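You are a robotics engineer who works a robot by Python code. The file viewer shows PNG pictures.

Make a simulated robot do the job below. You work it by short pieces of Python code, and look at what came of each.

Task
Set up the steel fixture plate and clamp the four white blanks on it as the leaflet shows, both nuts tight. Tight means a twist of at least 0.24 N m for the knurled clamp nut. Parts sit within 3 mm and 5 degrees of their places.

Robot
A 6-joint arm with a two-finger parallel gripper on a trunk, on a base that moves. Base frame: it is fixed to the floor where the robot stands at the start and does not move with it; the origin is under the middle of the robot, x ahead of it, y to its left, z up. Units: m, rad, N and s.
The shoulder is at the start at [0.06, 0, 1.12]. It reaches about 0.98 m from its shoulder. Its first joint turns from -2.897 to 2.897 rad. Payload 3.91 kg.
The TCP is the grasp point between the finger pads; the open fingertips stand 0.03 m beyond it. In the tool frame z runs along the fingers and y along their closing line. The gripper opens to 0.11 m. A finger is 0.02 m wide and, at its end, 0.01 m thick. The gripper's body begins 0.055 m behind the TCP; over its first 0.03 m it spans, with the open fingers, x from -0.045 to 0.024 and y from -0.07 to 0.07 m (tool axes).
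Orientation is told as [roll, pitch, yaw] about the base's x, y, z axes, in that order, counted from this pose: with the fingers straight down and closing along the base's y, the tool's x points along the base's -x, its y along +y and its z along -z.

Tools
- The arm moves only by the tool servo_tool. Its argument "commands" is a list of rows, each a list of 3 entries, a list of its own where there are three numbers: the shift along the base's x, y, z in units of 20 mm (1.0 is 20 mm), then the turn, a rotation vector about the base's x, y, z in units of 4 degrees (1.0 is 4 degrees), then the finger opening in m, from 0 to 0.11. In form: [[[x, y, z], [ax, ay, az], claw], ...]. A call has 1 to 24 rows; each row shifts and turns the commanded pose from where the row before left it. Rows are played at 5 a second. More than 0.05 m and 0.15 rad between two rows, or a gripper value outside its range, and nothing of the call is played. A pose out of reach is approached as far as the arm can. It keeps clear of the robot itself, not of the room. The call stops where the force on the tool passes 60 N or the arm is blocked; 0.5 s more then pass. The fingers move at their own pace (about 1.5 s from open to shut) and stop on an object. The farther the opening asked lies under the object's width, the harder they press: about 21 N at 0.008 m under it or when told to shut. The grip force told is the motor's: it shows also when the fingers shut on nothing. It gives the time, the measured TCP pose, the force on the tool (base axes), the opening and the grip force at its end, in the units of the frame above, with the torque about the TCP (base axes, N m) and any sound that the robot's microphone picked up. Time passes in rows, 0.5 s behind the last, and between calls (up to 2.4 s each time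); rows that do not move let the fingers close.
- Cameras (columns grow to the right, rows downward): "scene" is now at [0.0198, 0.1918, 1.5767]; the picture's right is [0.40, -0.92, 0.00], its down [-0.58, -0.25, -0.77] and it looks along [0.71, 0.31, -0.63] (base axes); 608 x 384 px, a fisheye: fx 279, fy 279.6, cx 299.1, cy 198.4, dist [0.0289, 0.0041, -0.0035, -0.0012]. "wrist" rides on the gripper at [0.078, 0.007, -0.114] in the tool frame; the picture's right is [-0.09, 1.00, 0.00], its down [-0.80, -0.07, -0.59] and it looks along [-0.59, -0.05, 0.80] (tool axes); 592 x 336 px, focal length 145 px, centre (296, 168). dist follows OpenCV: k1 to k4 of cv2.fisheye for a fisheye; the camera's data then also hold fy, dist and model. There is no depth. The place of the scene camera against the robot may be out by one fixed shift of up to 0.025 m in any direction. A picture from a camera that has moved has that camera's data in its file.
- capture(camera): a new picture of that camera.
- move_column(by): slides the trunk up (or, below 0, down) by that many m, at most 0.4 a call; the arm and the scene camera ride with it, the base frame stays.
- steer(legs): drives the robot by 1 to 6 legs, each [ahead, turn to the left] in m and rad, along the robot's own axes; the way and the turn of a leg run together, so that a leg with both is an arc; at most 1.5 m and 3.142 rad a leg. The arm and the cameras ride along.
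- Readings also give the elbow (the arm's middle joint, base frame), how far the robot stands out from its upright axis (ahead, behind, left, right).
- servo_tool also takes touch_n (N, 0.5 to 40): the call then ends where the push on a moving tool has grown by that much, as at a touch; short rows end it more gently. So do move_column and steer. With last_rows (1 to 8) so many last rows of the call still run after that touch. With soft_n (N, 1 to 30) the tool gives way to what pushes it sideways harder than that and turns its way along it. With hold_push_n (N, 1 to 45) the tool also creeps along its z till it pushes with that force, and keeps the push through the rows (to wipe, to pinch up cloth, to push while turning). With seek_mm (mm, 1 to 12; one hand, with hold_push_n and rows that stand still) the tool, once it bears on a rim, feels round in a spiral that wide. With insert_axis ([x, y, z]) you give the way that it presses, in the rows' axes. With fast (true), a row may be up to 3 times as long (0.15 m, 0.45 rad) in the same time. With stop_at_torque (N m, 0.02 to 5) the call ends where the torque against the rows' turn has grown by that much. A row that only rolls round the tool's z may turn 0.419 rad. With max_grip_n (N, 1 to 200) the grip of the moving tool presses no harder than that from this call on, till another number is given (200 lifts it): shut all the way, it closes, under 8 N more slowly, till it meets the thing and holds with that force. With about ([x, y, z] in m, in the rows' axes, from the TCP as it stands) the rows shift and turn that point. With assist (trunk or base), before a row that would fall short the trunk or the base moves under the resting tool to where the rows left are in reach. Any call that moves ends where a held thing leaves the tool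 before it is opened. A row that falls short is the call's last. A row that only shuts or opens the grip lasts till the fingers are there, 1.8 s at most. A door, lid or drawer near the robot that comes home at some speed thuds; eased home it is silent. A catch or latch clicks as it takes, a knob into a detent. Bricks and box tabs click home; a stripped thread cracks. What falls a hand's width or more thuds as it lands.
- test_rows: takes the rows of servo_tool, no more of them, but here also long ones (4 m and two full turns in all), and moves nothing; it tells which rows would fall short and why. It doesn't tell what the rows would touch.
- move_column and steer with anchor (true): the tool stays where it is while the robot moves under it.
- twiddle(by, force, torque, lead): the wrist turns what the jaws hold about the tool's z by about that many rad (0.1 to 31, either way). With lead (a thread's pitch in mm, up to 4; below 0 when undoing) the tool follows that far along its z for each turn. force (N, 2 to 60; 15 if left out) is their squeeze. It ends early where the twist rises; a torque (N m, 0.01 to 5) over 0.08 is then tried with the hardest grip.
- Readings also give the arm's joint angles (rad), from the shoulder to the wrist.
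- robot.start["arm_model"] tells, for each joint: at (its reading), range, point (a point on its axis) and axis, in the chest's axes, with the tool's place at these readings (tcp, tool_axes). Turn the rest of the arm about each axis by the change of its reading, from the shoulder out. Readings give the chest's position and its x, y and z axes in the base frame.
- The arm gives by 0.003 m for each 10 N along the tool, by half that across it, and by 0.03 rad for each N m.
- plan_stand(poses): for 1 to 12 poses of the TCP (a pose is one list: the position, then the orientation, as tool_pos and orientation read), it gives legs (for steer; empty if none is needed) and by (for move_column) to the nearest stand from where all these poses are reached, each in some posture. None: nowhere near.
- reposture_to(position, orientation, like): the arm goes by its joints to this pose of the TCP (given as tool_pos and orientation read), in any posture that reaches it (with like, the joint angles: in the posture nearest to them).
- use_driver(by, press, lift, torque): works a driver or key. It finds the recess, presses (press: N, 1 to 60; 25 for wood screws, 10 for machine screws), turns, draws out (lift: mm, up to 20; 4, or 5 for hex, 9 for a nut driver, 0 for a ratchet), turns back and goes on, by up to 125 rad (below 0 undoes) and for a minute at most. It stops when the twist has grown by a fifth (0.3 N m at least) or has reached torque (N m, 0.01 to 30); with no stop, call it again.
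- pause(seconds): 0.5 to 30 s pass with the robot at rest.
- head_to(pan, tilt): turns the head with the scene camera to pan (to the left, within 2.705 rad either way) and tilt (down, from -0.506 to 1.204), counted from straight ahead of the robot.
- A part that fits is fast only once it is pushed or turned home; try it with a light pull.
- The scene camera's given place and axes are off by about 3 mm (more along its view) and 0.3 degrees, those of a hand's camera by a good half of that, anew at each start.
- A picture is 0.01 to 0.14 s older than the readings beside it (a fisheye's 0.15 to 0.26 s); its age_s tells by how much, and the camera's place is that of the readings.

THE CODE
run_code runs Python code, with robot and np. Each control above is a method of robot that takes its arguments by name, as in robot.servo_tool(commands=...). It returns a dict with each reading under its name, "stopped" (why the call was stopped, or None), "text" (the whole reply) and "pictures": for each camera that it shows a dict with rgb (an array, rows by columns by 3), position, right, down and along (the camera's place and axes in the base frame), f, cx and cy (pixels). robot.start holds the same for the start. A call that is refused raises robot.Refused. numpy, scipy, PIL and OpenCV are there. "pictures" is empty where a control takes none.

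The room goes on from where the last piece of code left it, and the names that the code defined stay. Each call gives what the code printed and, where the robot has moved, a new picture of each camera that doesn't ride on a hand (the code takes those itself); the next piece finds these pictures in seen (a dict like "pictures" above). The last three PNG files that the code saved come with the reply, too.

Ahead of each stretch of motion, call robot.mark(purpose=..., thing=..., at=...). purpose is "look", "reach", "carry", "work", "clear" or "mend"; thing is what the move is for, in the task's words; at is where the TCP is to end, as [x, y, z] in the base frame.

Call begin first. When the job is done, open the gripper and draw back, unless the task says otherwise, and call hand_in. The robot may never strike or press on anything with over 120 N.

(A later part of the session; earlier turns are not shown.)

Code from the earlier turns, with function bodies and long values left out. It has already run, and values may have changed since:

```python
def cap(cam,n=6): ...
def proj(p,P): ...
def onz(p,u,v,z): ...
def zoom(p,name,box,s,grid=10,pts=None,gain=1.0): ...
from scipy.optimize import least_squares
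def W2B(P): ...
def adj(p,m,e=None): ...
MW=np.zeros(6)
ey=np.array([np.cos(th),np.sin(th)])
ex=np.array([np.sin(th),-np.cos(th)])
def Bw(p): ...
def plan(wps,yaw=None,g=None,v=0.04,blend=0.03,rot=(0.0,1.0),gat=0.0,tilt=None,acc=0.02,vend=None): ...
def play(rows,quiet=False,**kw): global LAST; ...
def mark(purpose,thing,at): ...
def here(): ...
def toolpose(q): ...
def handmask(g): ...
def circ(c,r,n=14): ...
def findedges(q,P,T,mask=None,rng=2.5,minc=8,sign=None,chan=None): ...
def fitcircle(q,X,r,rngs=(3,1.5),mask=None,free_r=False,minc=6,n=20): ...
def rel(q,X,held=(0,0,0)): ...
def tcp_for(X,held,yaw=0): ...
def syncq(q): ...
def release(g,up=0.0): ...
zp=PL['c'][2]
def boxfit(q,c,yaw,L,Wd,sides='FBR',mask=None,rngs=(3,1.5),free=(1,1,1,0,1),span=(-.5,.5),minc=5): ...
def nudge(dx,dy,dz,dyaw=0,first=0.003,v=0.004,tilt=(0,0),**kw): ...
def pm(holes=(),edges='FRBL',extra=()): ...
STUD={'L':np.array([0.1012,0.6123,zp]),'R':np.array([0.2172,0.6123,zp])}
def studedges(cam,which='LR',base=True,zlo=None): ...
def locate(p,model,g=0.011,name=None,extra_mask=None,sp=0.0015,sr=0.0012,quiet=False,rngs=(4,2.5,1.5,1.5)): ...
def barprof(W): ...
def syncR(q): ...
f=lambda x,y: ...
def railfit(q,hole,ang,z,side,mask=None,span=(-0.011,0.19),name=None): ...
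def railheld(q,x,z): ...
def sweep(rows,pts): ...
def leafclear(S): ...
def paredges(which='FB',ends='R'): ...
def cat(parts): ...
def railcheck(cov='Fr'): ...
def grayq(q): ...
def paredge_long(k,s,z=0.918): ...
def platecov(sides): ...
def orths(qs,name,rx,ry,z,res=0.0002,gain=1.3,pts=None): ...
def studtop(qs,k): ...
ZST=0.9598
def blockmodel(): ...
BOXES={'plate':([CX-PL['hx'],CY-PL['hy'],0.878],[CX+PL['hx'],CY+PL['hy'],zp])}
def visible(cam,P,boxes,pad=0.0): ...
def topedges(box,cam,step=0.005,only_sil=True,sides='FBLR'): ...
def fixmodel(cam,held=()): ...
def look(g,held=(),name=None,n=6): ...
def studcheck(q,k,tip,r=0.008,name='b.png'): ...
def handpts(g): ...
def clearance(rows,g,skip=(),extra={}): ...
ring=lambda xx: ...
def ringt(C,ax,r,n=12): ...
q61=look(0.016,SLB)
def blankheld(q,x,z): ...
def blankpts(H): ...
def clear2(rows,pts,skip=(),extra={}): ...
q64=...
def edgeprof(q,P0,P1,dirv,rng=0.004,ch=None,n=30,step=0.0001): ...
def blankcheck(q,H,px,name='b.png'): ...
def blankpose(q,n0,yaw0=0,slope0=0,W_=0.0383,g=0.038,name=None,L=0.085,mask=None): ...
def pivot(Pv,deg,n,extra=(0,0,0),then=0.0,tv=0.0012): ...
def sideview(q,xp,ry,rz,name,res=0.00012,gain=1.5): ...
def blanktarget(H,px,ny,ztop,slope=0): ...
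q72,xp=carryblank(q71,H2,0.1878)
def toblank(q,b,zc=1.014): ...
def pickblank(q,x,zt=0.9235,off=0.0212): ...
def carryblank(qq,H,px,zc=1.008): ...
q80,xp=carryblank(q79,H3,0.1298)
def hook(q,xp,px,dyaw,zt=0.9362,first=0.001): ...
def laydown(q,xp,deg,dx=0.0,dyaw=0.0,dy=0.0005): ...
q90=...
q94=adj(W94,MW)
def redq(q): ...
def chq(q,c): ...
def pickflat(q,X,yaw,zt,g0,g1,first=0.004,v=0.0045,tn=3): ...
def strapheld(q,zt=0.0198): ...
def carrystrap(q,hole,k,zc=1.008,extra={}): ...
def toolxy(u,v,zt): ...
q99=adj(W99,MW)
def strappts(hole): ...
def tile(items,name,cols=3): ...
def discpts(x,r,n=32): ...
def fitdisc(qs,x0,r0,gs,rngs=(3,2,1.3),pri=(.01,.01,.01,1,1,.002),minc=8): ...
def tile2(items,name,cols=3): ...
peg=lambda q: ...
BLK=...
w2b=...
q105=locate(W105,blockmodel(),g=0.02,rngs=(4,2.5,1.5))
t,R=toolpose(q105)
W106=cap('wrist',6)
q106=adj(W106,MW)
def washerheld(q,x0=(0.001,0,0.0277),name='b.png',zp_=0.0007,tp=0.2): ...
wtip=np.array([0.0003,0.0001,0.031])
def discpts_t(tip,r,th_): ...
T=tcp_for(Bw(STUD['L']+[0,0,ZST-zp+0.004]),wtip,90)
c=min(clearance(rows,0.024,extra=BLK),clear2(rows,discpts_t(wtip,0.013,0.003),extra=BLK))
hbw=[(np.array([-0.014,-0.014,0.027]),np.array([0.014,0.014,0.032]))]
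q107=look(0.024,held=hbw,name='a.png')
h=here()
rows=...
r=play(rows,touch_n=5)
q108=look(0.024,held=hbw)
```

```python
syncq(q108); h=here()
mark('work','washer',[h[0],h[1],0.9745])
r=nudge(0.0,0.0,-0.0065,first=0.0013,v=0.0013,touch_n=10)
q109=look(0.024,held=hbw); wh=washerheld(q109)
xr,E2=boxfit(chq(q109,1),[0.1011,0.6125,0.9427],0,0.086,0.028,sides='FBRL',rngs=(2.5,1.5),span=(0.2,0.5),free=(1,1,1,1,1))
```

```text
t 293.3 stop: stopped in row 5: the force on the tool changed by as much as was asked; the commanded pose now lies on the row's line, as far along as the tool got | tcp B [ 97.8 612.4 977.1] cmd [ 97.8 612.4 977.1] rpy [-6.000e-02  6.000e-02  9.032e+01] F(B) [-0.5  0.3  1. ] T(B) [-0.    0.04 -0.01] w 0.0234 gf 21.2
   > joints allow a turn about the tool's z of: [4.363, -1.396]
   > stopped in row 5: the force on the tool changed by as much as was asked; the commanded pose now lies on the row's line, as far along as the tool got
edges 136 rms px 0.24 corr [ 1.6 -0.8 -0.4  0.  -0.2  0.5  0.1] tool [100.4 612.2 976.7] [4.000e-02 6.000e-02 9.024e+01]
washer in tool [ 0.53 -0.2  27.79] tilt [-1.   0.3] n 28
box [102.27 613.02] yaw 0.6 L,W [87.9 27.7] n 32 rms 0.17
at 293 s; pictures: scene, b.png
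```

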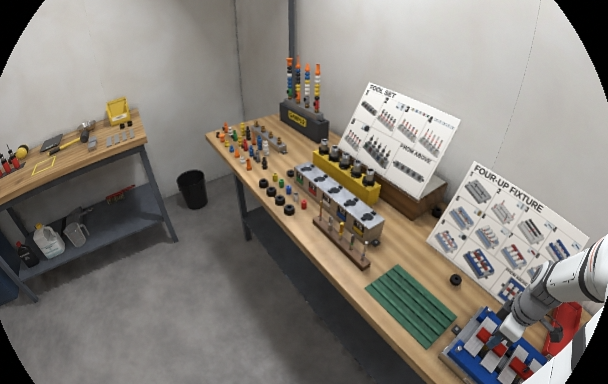

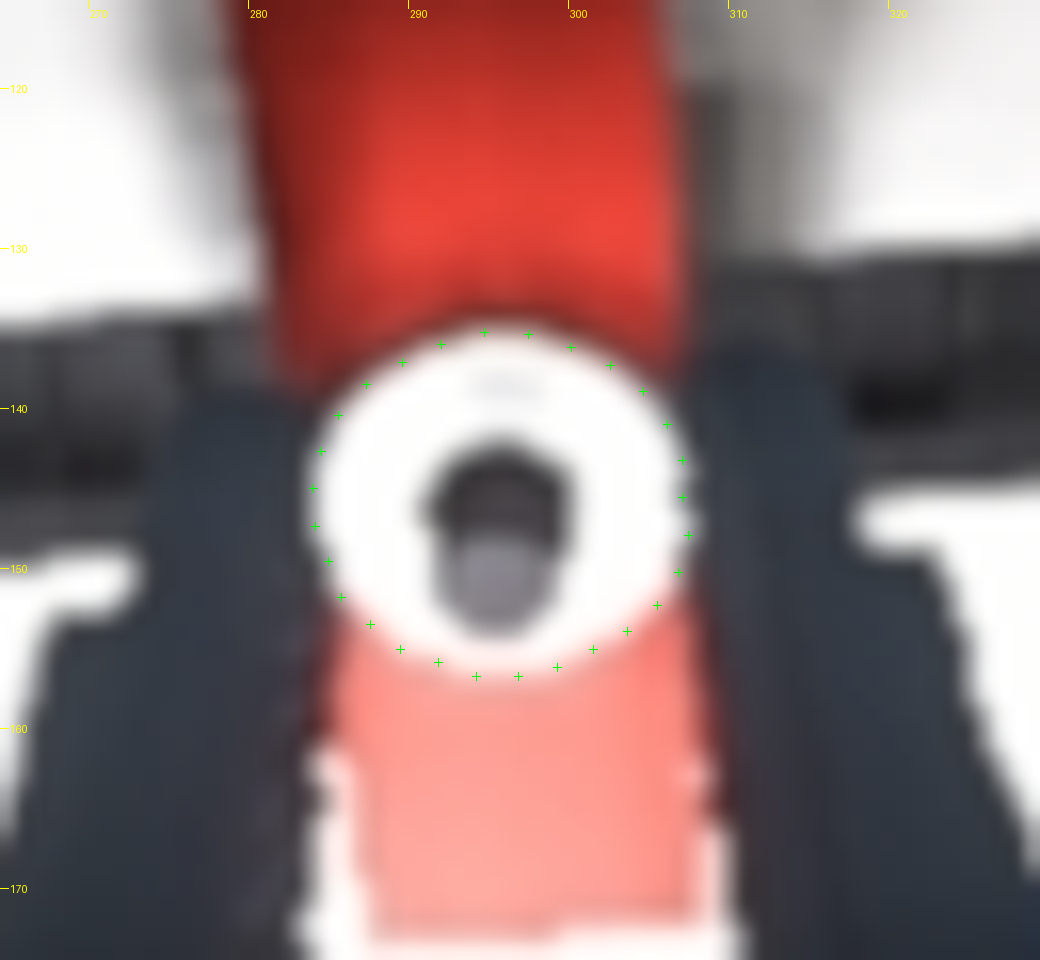

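```python
BOXES['strapL'][1][2]=0.9447; BOXES['strapR'][1][2]=0.9447
BOXES['washL']=([0.0881,0.5993,0.9447],[0.1141,0.6253,0.948])
syncq(q109); syncR(q109); h=here()
gp=[0.512,0.6293]
rows=plan([[h[0],h[1],1.022],[0.30,0.62,1.015],[gp[0],gp[1],0.985],[gp[0],gp[1],0.941]],yaw=90,g=0.035,v=0.045,blend=0.03)
c=clearance(rows,0.035,extra=BLK,skip=('strapL',)); print(len(rows)); tr=robot.test_rows(commands=rows)['text']; print(tr)
assert c>0.003 and 'every row' in tr
mark('clear','washer',[h[0],h[1],1.01]); release(0.035)
mark('reach','washer',[gp[0],gp[1],0.930]); play(rows)
W110=cap('wrist',6); q110=locate(W110,cat([circ(Bw([xx,0.5917,0.898]),0.0061) for xx in(0.4233,0.4733,0.5232)]),g=0.035,rngs=(4,2.5,1.5)); q110['rgb']=W110['rgb']
w2c,_=fitdisc([q110],np.r_[w2b[:2],0.8995,0,0],0.0132,[0.035],pri=(.003,.003,1e-5,1e-4,1e-4,.002),rngs=(4,2.5,1.5)); t,R=toolpose(q110); wt=R.T@(Bw(w2c[:3])-t); print('washer in tool',np.round(wt*1000,2))
zoom(q110,'b.png',(235,85,375,185),8,10,pts=proj(q110,discpts(w2c,w2c[5])[0]))
```

```text
{'washL': 5.3, 'studL': 13.4, 'block': 14.0, 'blank1': 18.4, 'blank2': 18.4} lowest 912.0 leaflet 188
13
every row is in reach
t 296.9 stop: None | tcp B [508.4 629.8 939.5] cmd [512.  629.3 941. ] rpy [-0.34  0.   89.81] F(B) [ 0.6  0.1 -0.2] T(B) [-0.02  0.01 -0.01] w 0.0354 gf 0.1
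   > joints allow a turn about the tool's z of: [5.236, -0.524]
edges 12 rms px 0.12 corr [-0.8  1.   0.2  0.1  0.1 -0.   0.1] tool [509.9 628.4 940.1] [-3.500e-01 -4.000e-02  8.977e+01]
centre [510.1 628.5 899.5] tilt 0.0 normal toward -42.4 dia 26.2 n [29] rms 0.1
washer in tool [ 0.25  0.12 40.6 ]
at 297 s; pictures: scene, b.png
```

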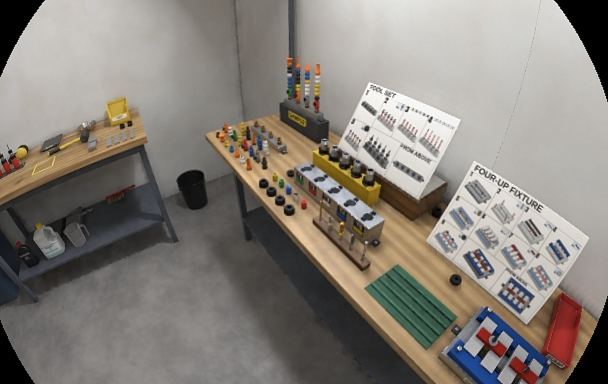

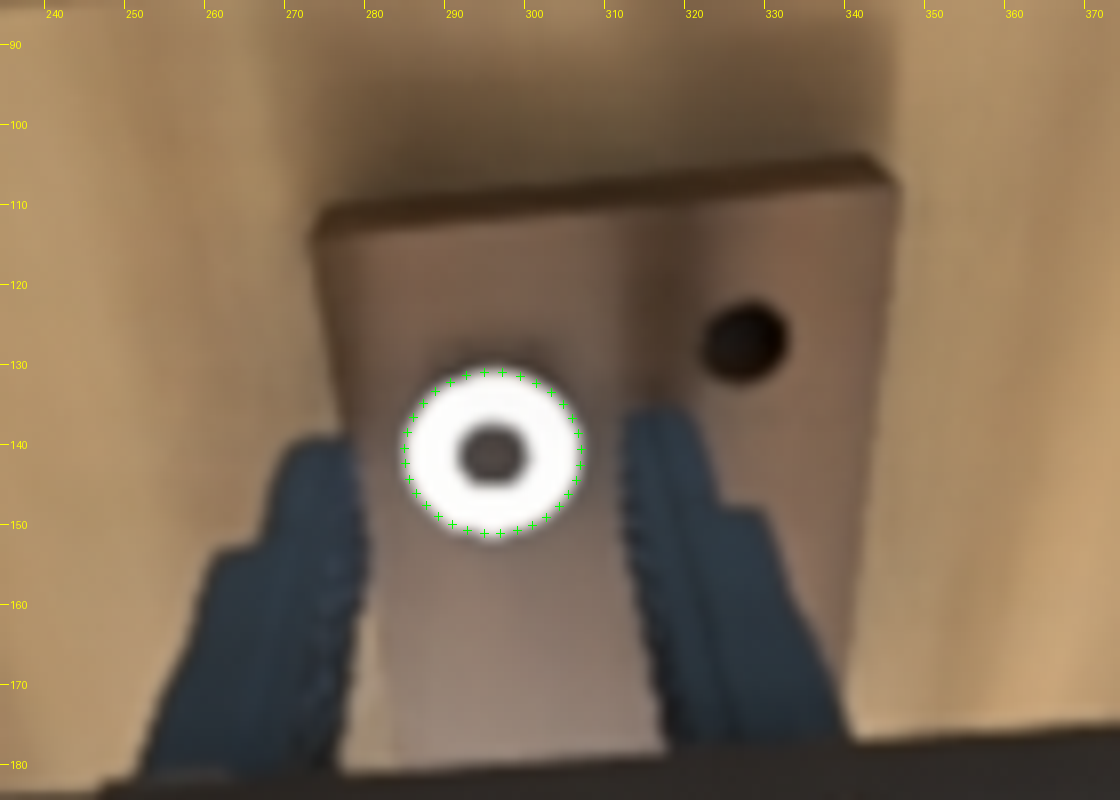

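```python
print('back edge',np.round(W2B(onz(q110,276.5,133,0.898))*1000,1))
r=pickflat(q110,w2c[:2],90,0.9275,0.020,0.028,first=0.003,v=0.0024,tn=2.5)
W111=cap('wrist',6); q111=adj(W111,MW); wh=washerheld(q111,(0.001,0,0.0288),name='a.png')
syncq(q111)
mark('carry','washer',[STUD['R'][0],STUD['R'][1],0.977])
r=play([[[0,0,d/0.02],[0,0,0],0.0] for d in (0.003,0.006,0.006)])
W112=cap('wrist',6); q112=adj(W112,MW); wh=washerheld(q112,(0.001,0,0.0288))
```

```text
back edge [522.2 650.1 898. ]
t 298.4 stop: None | tcp B [509.5 630.3 928. ] cmd [510.1 628.5 927.5] rpy [ 0.34  0.23 90.32] F(B) [-0.1 -0.1  0.2] T(B) [0.01 0.   0.01] w 0.0354 gf 0.0
   > joints allow a turn about the tool's z of: [5.236, -0.524]
t 299.4 stop: None | tcp B [509.4 630.1 927.9] cmd [510.1 628.5 927.5] rpy [ 0.34  0.23 90.32] F(B) [0.  0.9 0.5] T(B) [ 0.01 -0.03  0.03] w 0.0251 gf 20.8
   > mean force: [-0.28, 0.13, -0.22]
   > joints allow a turn about the tool's z of: [5.236, -0.524]
washer in tool [-0.16 -0.14 28.73] tilt [-0.9 -0.7] n 28
t 300.4 stop: None | tcp B [508.5 630.3 944.2] cmd [511.1 630.6 943.3] rpy [ 0.34  0.23 90.32] F(B) [ 0.1 -0.6 -1. ] T(B) [-0.01  0.01  0.  ] w 0.0251 gf 20.3
   > joints allow a turn about the tool's z of: [5.236, -0.524]
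washer in tool [-0.21 -0.13 28.84] tilt [-0.8 -0.9] n 28
at 300 s; pictures: scene, a.png, b.png
```

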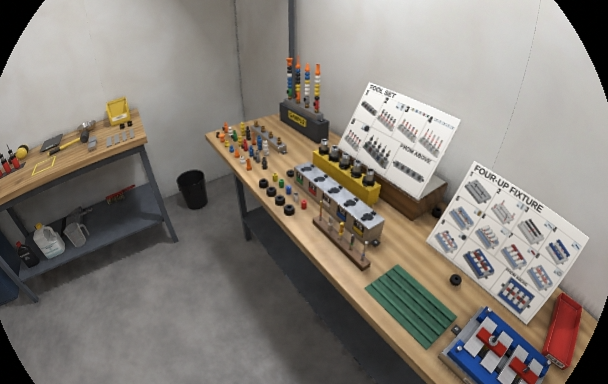

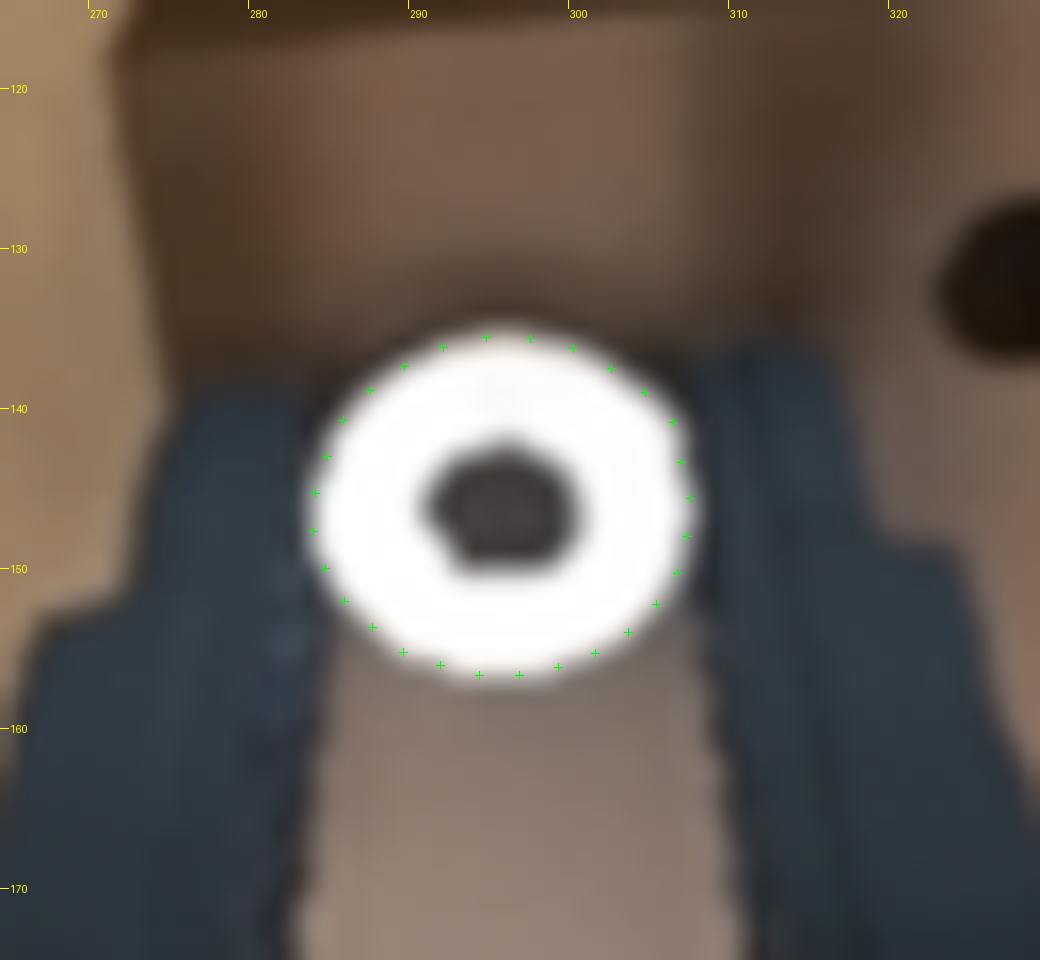

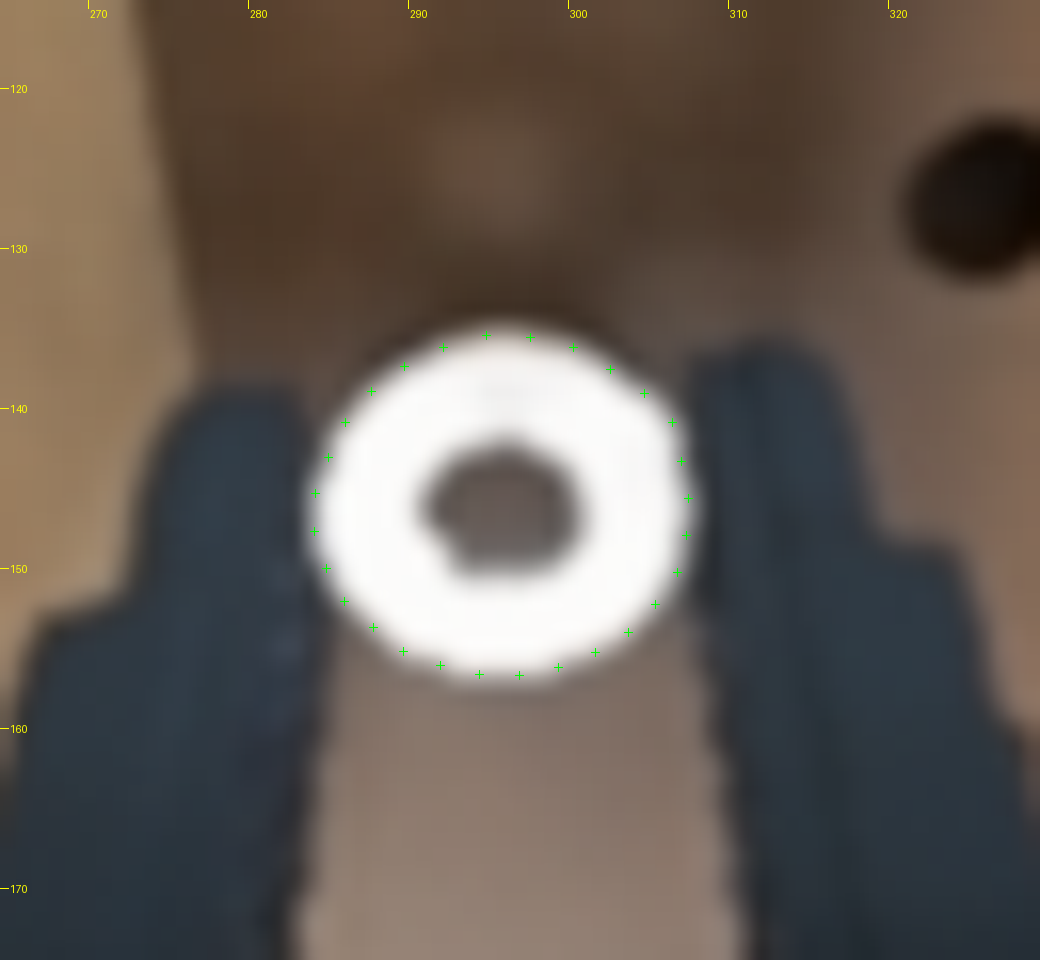

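```python
wtip=np.array([0.0,0.0,0.0318])
syncq(q112); syncR(q112)
T=tcp_for(Bw(STUD['R']+[0,0,ZST-zp+0.0045]),wtip,90); h=here()
rows=plan([[h[0]-0.02,h[1],0.975],[0.30,0.613,1.008],[T[0],T[1],1.014],T],yaw=90,v=0.026,blend=0.03,acc=0.009)
c=min(clearance(rows,0.025,extra=BLK),clear2(rows,discpts_t(wtip,0.013,0.003),extra=BLK)); print(len(rows),np.round(T*1000,1)); assert c>0.002
r=play(rows); assert not r['stopped']
q113=look(0.025,held=hbw,name='a.png'); wh=washerheld(q113,(0,0,0.0288))
print('shift needed',np.round(rel(q113,Bw(STUD['R']+[0,0,ZST-zp]),wtip)*1000,2))
```

```text
{'studR': 11.2, 'block': 18.7, 'strapR': 22.4, 'blank4': 34.4, 'blank3': 34.4} lowest 916.7 leaflet 205
held {'studR': 4.5, 'block': 16.0, 'strapR': 19.6, 'blank4': 31.6, 'blank3': 31.6}
15 [217.2 612.2 996.1]
t 303.6 stop: None | tcp B [212.8 612.6 994.2] cmd [217.2 612.2 996.1] rpy [-0.29 -0.23 89.87] F(B) [ 0.2  0.1 -0.5] T(B) [ 0.02  0.01 -0.01] w 0.0251 gf 20.8
   > joints allow a turn about the tool's z of: [4.712, -1.222]
edges 101 rms px 0.12 corr [ 0.8 -0.8 -0.1 -0.2 -0.1  0.3 -0.1] tool [216.3 611.6 995.2] [-0.32 -0.24 89.77]
washer in tool [-0.03 -0.09 28.62] tilt [ 0.1 -0.8] n 27
shift needed [ 0.99  0.41 -3.6 ]
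at 304 s; pictures: scene, a.png, b.png
```

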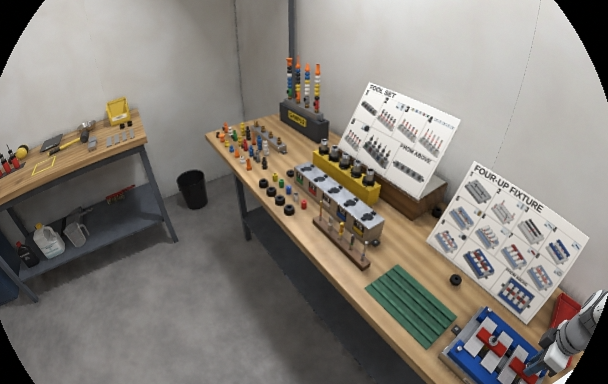

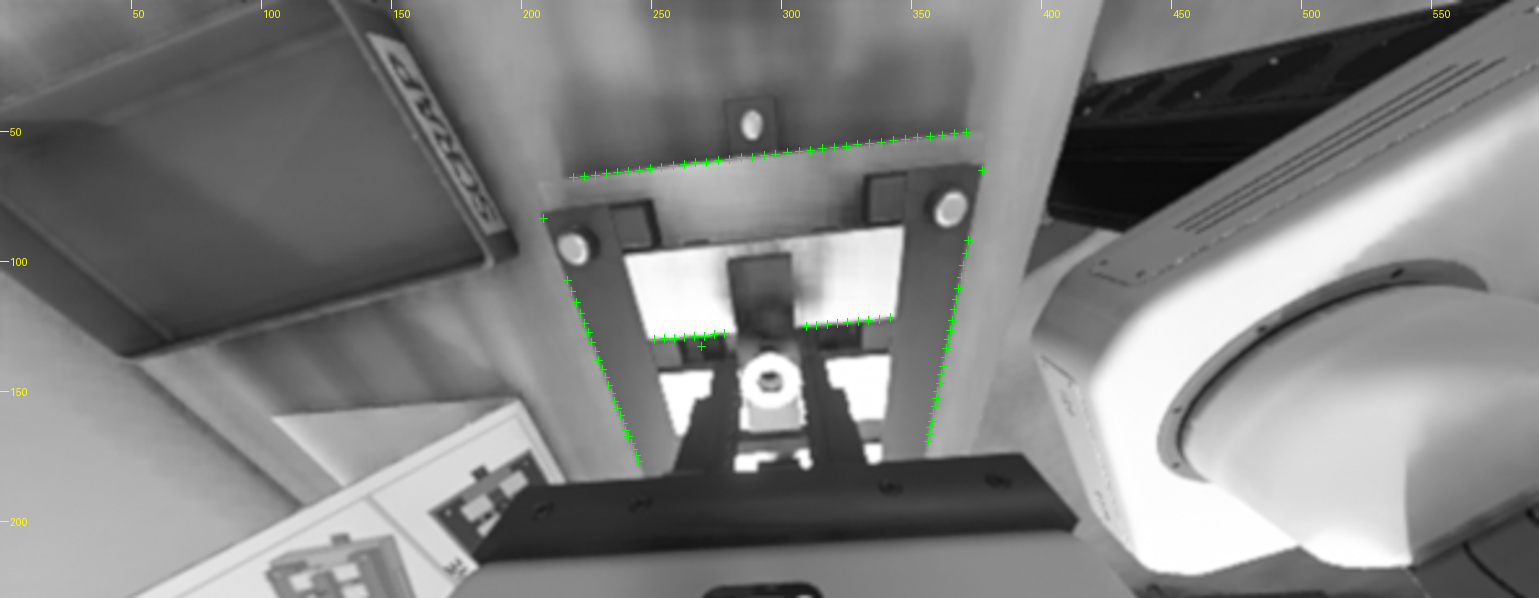

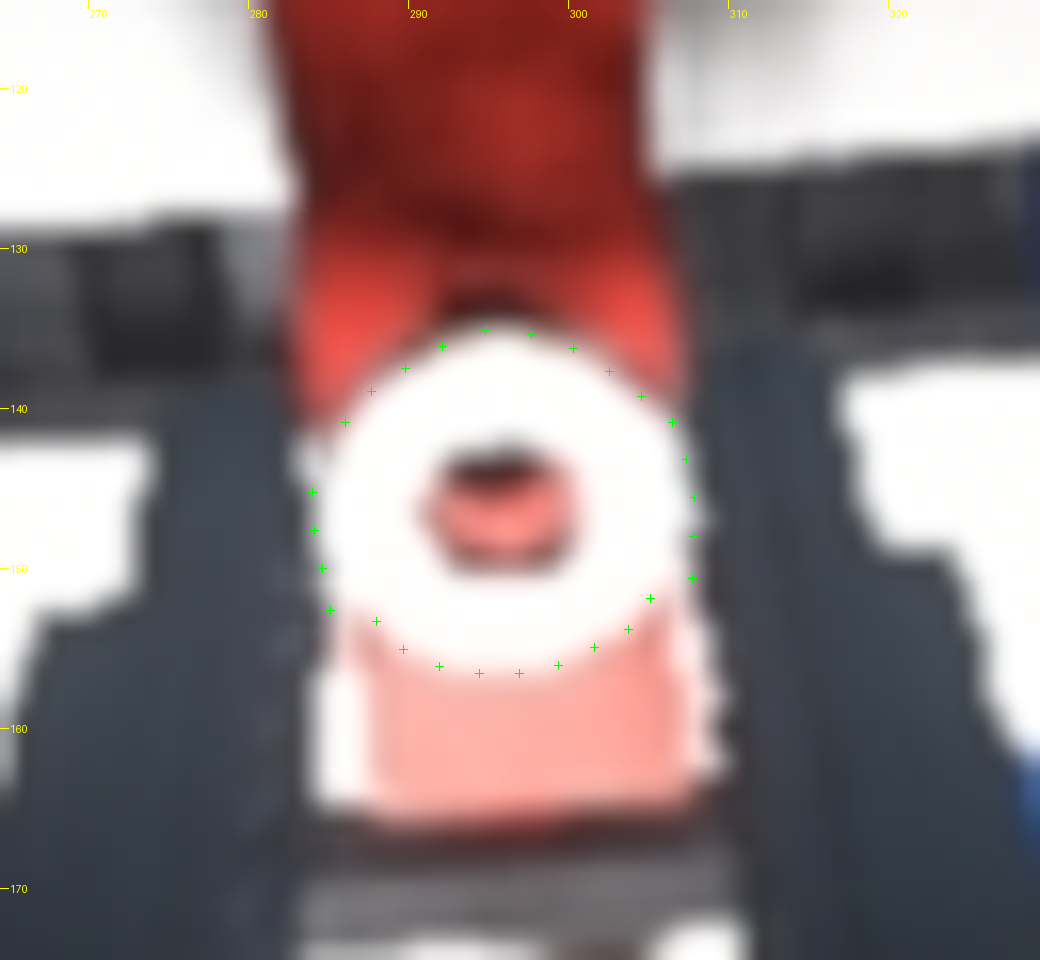

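```python
print(np.round(toolxy(295.3,145.3,0.0354)*1000,2))
syncq(q113); h=here()
rows=[[[float(a) for a in Bw([0.0013,0.0005,-0.0005])/0.02],[0,0,0],0.0],[[0,0,-0.0018/0.02],[0,0,0],0.0]]+[[[0,0,-0.0033/0.02],[0,0,0],0.0]]*6
r=play(rows,touch_n=5)
q114=look(0.025,held=hbw); wh=washerheld(q114,(0,0,0.0288))
print('shift needed',np.round(rel(q114,Bw(STUD['R']+[0,0,ZST-zp]),wtip)*1000,2))
```

```text
[-1.84 -1.05 35.4 ]
t 305.4 stop: stopped in row 6: the force on the tool changed by as much as was asked; the commanded pose now lies on the row's line, as far along as the tool got | tcp B [215.8 612.4 984.1] cmd [215.8 612.4 984.1] rpy [-0.29 -0.23 89.87] F(B) [-0.7 -0.2  0.7] T(B) [-0.02  0.05 -0.01] w 0.0251 gf 21.3
   > joints allow a turn about the tool's z of: [4.712, -1.222]
   > stopped in row 6: the force on the tool changed by as much as was asked; the commanded pose now lies on the row's line, as far along as the tool got
edges 97 rms px 0.1 corr [ 0.9  0.3 -0.8 -0.1 -0.2  0.3 -0. ] tool [217.6 612.3 984.7] [-0.29 -0.17 89.75]
washer in tool [ 0.06 -0.12 28.69] tilt [-2.  -0.6] n 28
shift needed [-0.33 -0.22  6.86]
at 305 s; pictures: scene, b.png
```

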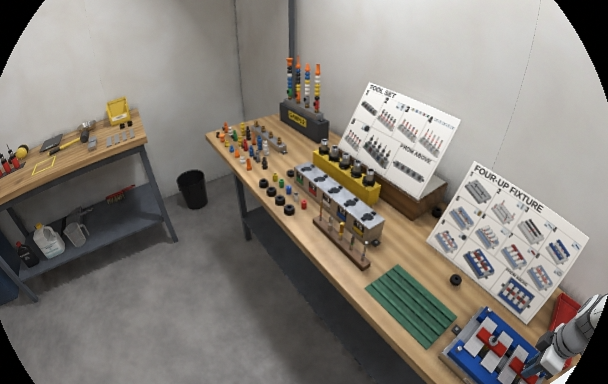

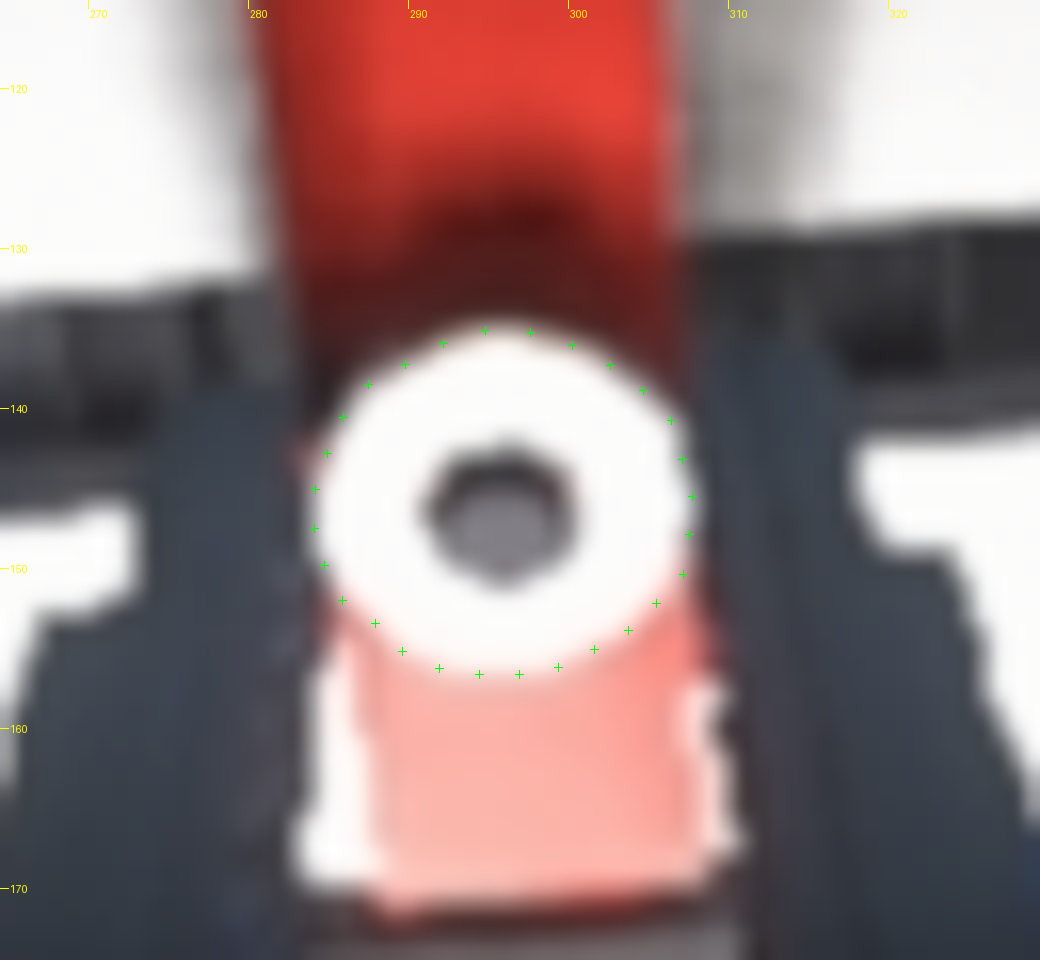

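```python
syncq(q114); h=here()
r=nudge(-0.0002,0.0,0.9735-h[2],first=0.002,v=0.0023,touch_n=7)
q115=look(0.025,held=hbw); wh=washerheld(q115,(0,0,0.0288))
print('shift needed',np.round(rel(q115,Bw(STUD['R']+[0,0,ZST-zp]),wtip)*1000,2))
```

```text
t 307.3 stop: stopped in row 6: the force on the tool changed by as much as was asked; the commanded pose now lies on the row's line, as far along as the tool got | tcp B [214.7 612.5 977.3] cmd [214.7 612.5 977.3] rpy [-0.23 -0.57 89.75] F(B) [-2.6  1.   0.6] T(B) [-0.    0.04 -0.02] w 0.0251 gf 20.9
   > joints allow a turn about the tool's z of: [4.712, -1.222]
   > stopped in row 6: the force on the tool changed by as much as was asked; the commanded pose now lies on the row's line, as far along as the tool got
edges 101 rms px 0.17 corr [ 1.  -1.5 -0.7 -0.4 -0.1  0.9 -0. ] tool [218.  612.3 977.2] [-0.22 -0.58 89.59]
washer in tool [-0.2  -0.16 28.68] tilt [-0.5 -0.2] n 28
shift needed [-0.43 -0.21 14.43]
at 307 s; pictures: scene, b.png
```

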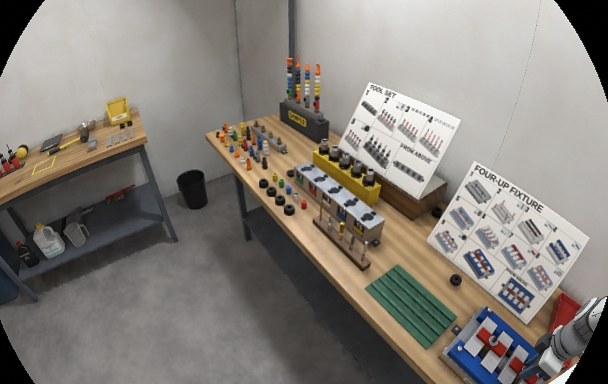

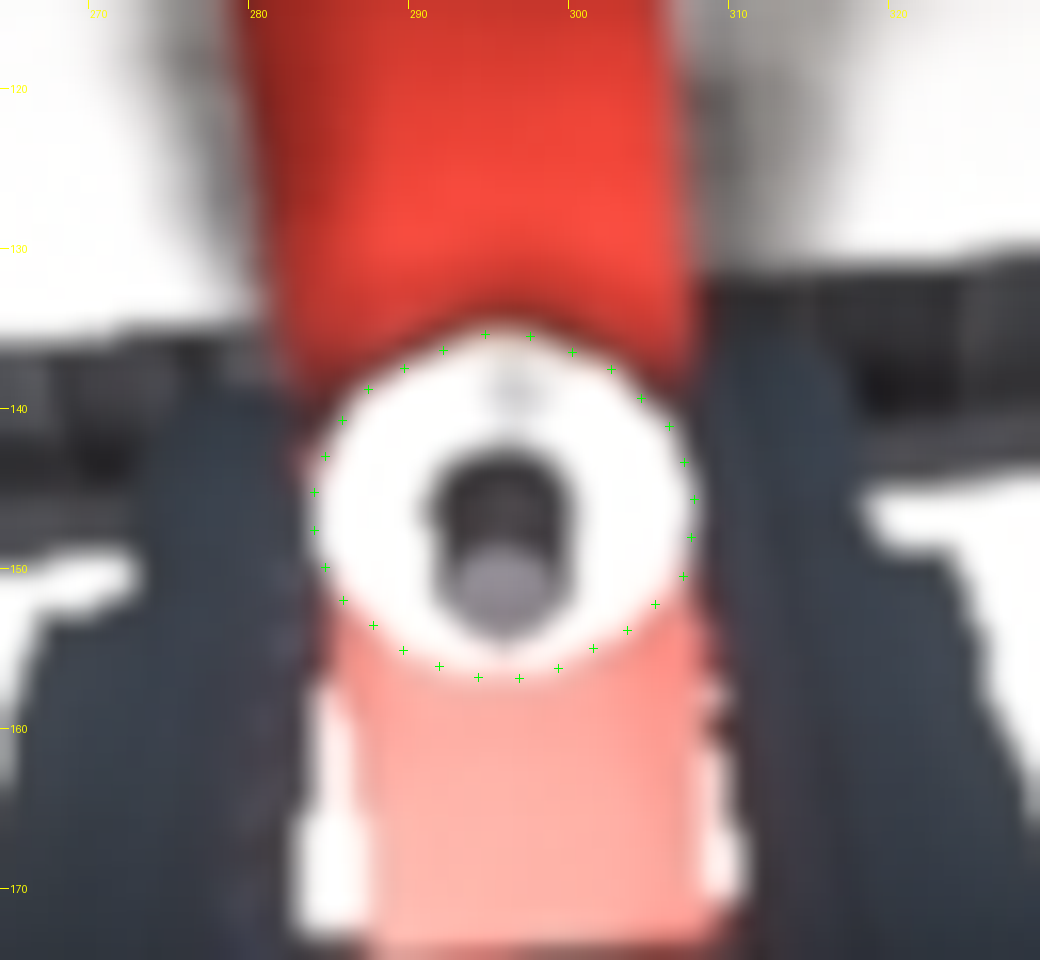

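```python
BOXES['washR']=([0.2042,0.5992,0.9447],[0.2302,0.6252,0.948])
XN=Bw([-0.0842,0.737,0.893])
qs=[q61,q64,q72,q80,q90,q99]
print([np.round(proj(q,XN)) for q in qs+[q94]])
tile([(q,XN,30,8,2.2) for q in qs],'a.png')
import os; os.remove('/tmp/t.png')
```

```text
[array([484., 193.]), array([478., 193.]), array([442., 187.]), array([413., 190.]), array([381., 192.]), array([ 96., 151.]), array([184.,  15.])]
at 307 s; pictures: a.png
```

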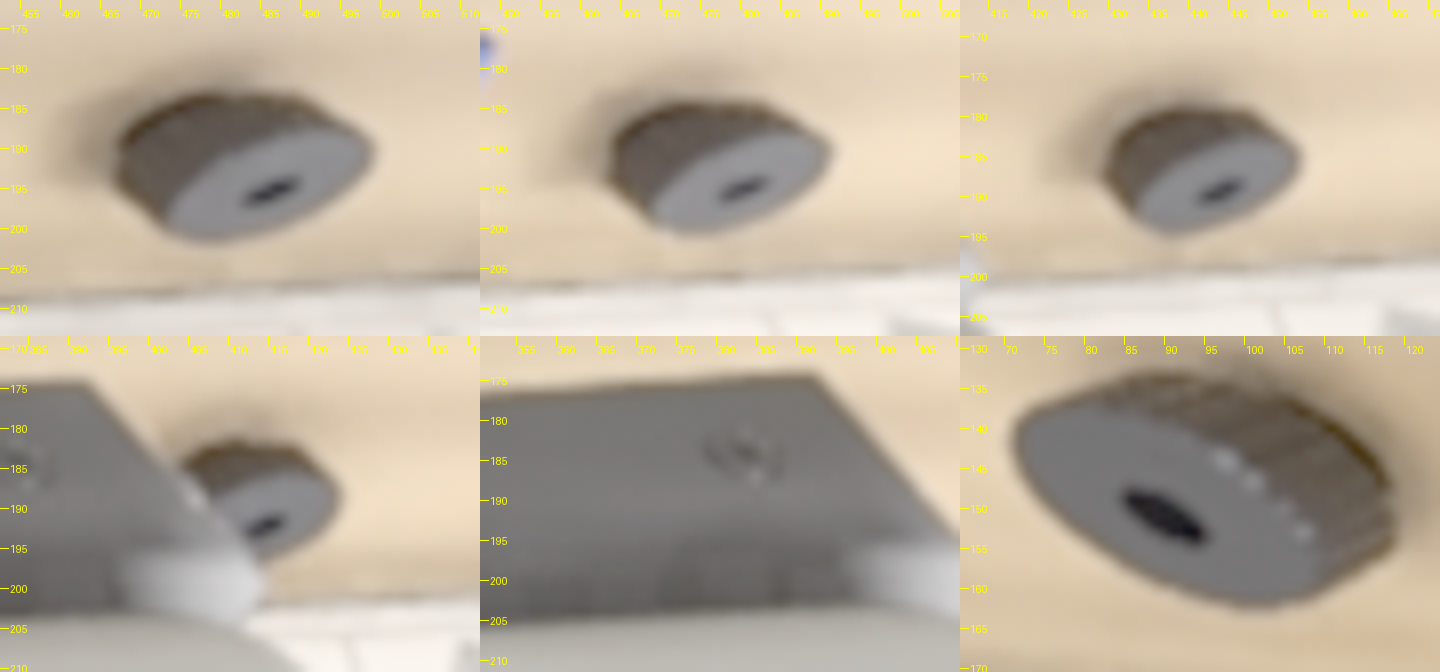

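```python
def nutfit(qs,gs,x0,pri=(.005,.005,.005,.005,.003),rngs=(4,2.5,1.5),name=None,ch=0):
    """x: centre x,y, top z, bottom z, radius; silhouette only"""
    x=np.array(x0,float); x00=x.copy()
    def mod(x,q):
        c=W2B(q['position']); a0=np.arctan2(c[1]-x[1],c[0]-x[0]); P=[];T=[]
        for a in a0+np.linspace(-1.3,1.3,14): P.append([x[0]+x[4]*np.cos(a),x[1]+x[4]*np.sin(a),x[3]]); T.append([-np.sin(a),np.cos(a),0])
        for a in a0+np.pi+np.linspace(-1.5,1.5,16): P.append([x[0]+x[4]*np.cos(a),x[1]+x[4]*np.sin(a),x[2]]); T.append([-np.sin(a),np.cos(a),0])
        d=np.hypot(c[0]-x[0],c[1]-x[1]); b=np.arccos(min(x[4]/d,1))
        for s in(-1,1):
            for f in np.linspace(0.2,0.8,4): P.append([x[0]+x[4]*np.cos(a0+s*b),x[1]+x[4]*np.sin(a0+s*b),x[3]+f*(x[2]-x[3])]); T.append([0,0,1])
        B=np.array([np.r_[ex,0],np.r_[ey,0],[0,0,1]]); return np.array(P)@B,np.array(T,float)@B
    for rng in rngs:
        obs=[findedges(chq(q,ch),*mod(x,q),None if g is None else handmask(g),rng=rng,minc=10) for q,g in zip(qs,gs)]
        f=lambda x: np.r_[np.concatenate([np.sum((proj(q,mod(x,q)[0][I])-E)*N,1)/0.4 for q,(I,E,N) in zip(qs,obs) if len(I)]),(x-x00)/np.array(pri)]
        o=least_squares(f,x,x_scale=0.001,loss='cauchy'); x=o.x
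    print('nut',np.round(x[:4]*1000,1),'dia',round(x[4]*2000,1),'n',[len(o_[0]) for o_ in obs],'rms',np.round(np.median(abs(o.fun[:-5]))*.6,2))
    if name: tile2([(q,Bw([x[0],x[1],(x[2]+x[3])/2]),30,8,proj(q,mod(x,q)[0])) for q in qs],name,cols=min(3,len(qs)))
    return x
nf=nutfit([q61,q64,q72,q99,q94],[0.016,0.038,0.038,0.037,0.044],[-0.0842,0.737,0.897,0.879,0.017],name='a.png')
```

```text
nut [-86.  738.6 896.2 882.1] dia 34.4 n [38, 38, 37, 15, 21] rms 0.49
at 307 s; pictures: a.png
```

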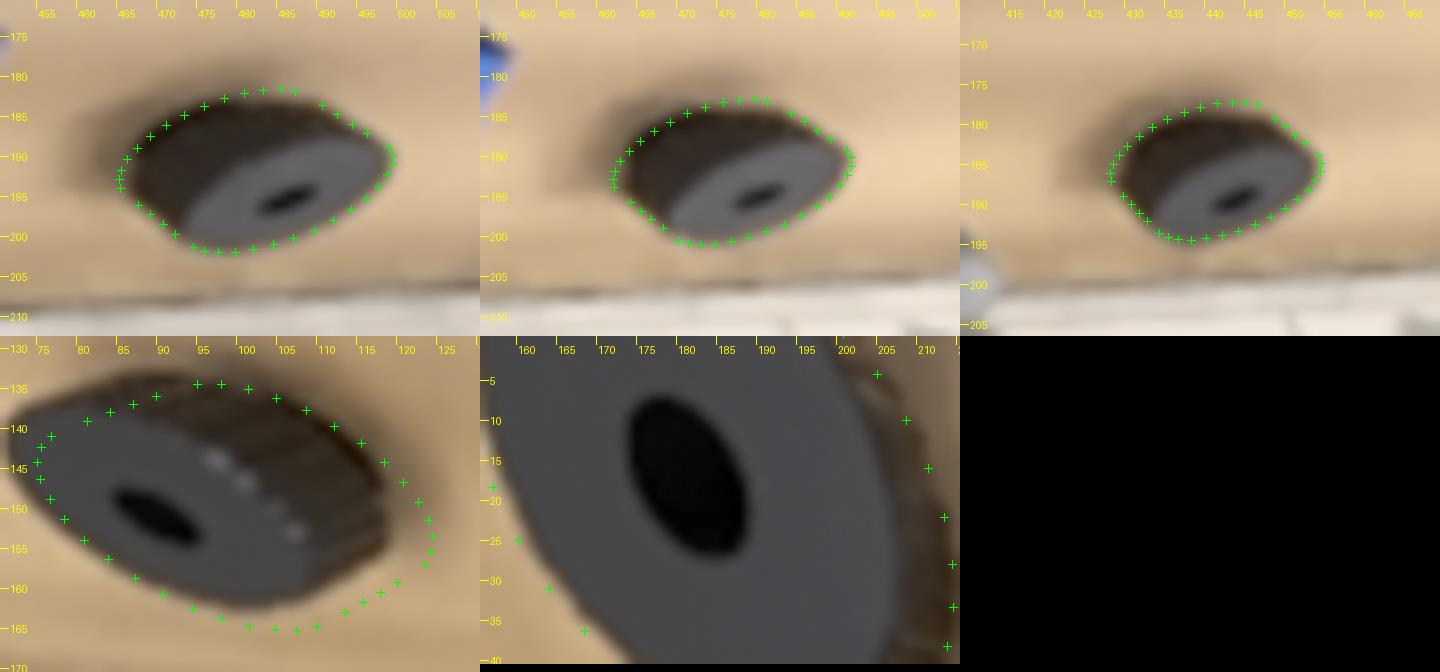

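```python
syncq(q115); syncR(q115); h=here(); gp=[-0.085,0.7378]
rows=plan([[h[0],h[1],1.022],[0.06,0.68,1.012],[gp[0],gp[1],0.99],[gp[0],gp[1],0.937]],yaw=90,g=0.046,gat=0.15,v=0.045,blend=0.03)
c=clearance(rows,0.036,skip=('strapR',)); print(len(rows)); tr=robot.test_rows(commands=rows)['text']; print(tr)
assert c>0.003 and 'every row' in tr
mark('clear','washer',[h[0],h[1],1.01]); release(0.036)
mark('reach','knurled clamp nut',[gp[0],gp[1],0.913]); play(rows)
W116=cap('wrist',6); q116=adj(W116,MW); t,R=toolpose(q116); print(np.round(W2B(t)*1000,1))
nf=nutfit([q116],[None],[gp[0],gp[1],0.8975,0.884,0.017],pri=(.005,.005,1e-5,1e-5,.003))
Xh,rh,E=fitcircle(chq(q116,0),Bw([nf[0],nf[1],0.8975]),0.0045,rngs=(3,2,1.2),free_r=True); print('hole',np.round(W2B(Xh)*1000,2),rh*2000)
zoom(q116,'b.png',(255,105,340,180),12,10,pts=E,gain=1.6); zoom(q116,'a.png',(0,0,592,336),2,50)
```

```text
{'washR': 6.0, 'studR': 13.8, 'blank4': 18.7, 'blank3': 18.9, 'sleeveR': 23.0} lowest 908.0 leaflet 38
11
every row is in reach
t 310.4 stop: None | tcp B [-88.7 739.  935.5] cmd [-85.  737.8 937. ] rpy [ 0.17  0.46 90.21] F(B) [-0.6  0.3 -0.6] T(B) [-0.02 -0.02  0.01] w 0.0462 gf 0.1
   > joints allow a turn about the tool's z of: [4.014, -1.745]
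[-87.2 738.5 935.2]
nut [-85.5 737.  897.5 884. ] dia 34.7 n [38] rms 0.43
hole [-85.49 737.14 897.5 ] 8.783010114964105
at 310 s; pictures: scene, b.png, a.png
```

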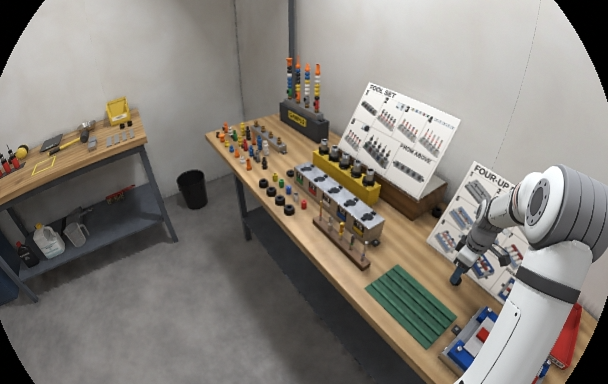

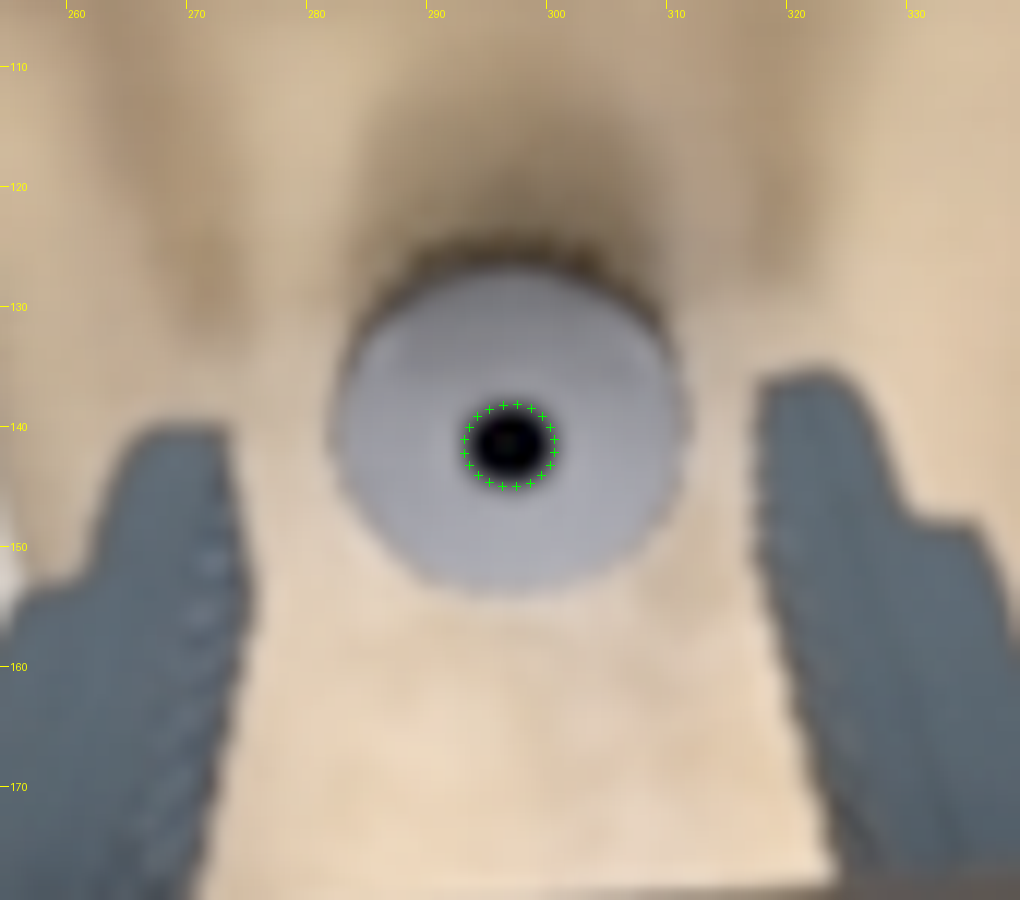

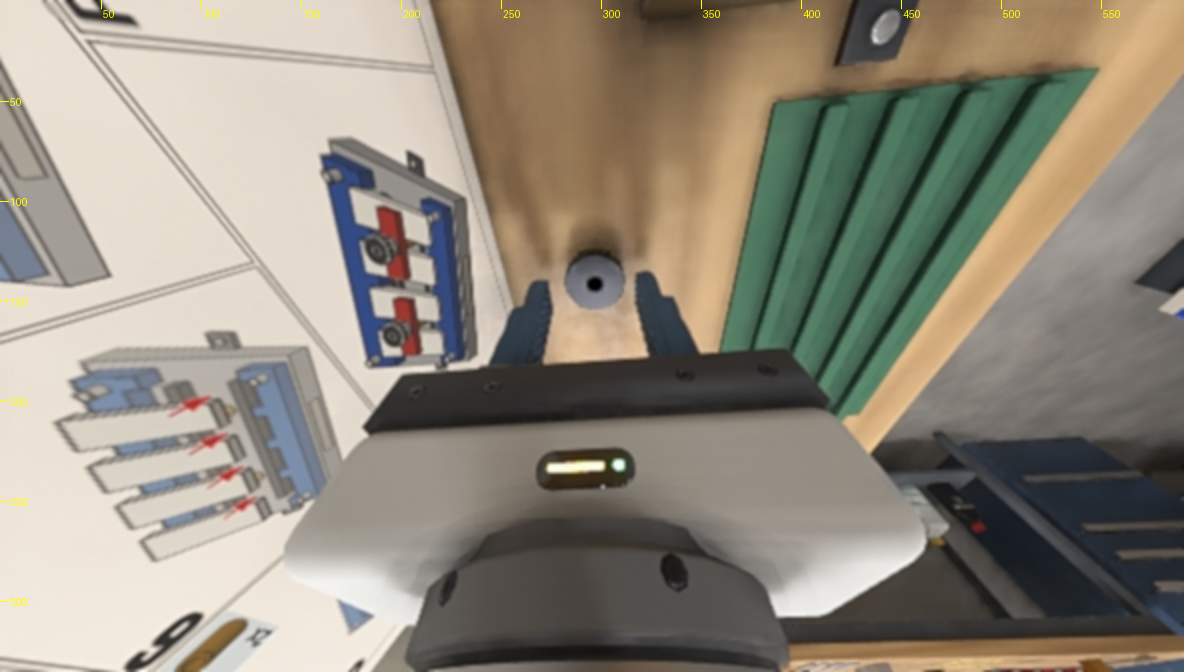

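```python
r=pickflat(q116,W2B(Xh),90,0.9122,0.029,0.037,first=0.004,v=0.005,tn=4)
W117=cap('wrist',6); q117=adj(W117,MW); t,R=toolpose(q117); print(np.round(W2B(t)*1000,1))
def nutheld(q,zt,name='b.png'):
    t,R=toolpose(q); X0=t+R@np.array([0,0,zt])
    X,r,E=fitcircle(chq(q,0),X0,0.0044,rngs=(4,2.5,1.3),free_r=True); hole=R.T@(X-t); print('hole in tool',np.round(hole*1000,2),'dia',round(r*2000,2))
    zoom(q,name,(255,105,340,180),12,10,pts=np.r_[E,proj(q,circ(X,0.017,24)[0]),proj(q,circ(X-[0,0,0.0135],0.017,24)[0])[::1]],gain=1.6); return hole
nh=nutheld(q117,t[2]-0.8975); zoom(q116,'a.png',(0,60,250,300),4.5,0)
```

```text
t 311.8 stop: None | tcp B [-86.4 737.2 914.5] cmd [-85.5 737.1 912.2] rpy [-6.00e-02  6.00e-02  9.01e+01] F(B) [-0.3 -0.1  0.1] T(B) [-0.02  0.    0.  ] w 0.0462 gf 0.2
   > joints allow a turn about the tool's z of: [4.014, -1.745]
t 312.8 stop: None | tcp B [-86.5 737.8 914.9] cmd [-85.5 737.1 912.2] rpy [-6.00e-02  6.00e-02  9.01e+01] F(B) [ 0.5 -1.5  0.8] T(B) [-0.01 -0.03  0.  ] w 0.0346 gf 21.2
   > mean force: [0.08, -0.3, 0.58]
   > joints allow a turn about the tool's z of: [4.014, -1.745]
[-85.3 737.5 915.1]
hole in tool [-0.7  -0.13 17.58] dia 8.97
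at 313 s; pictures: scene, b.png, a.png
```

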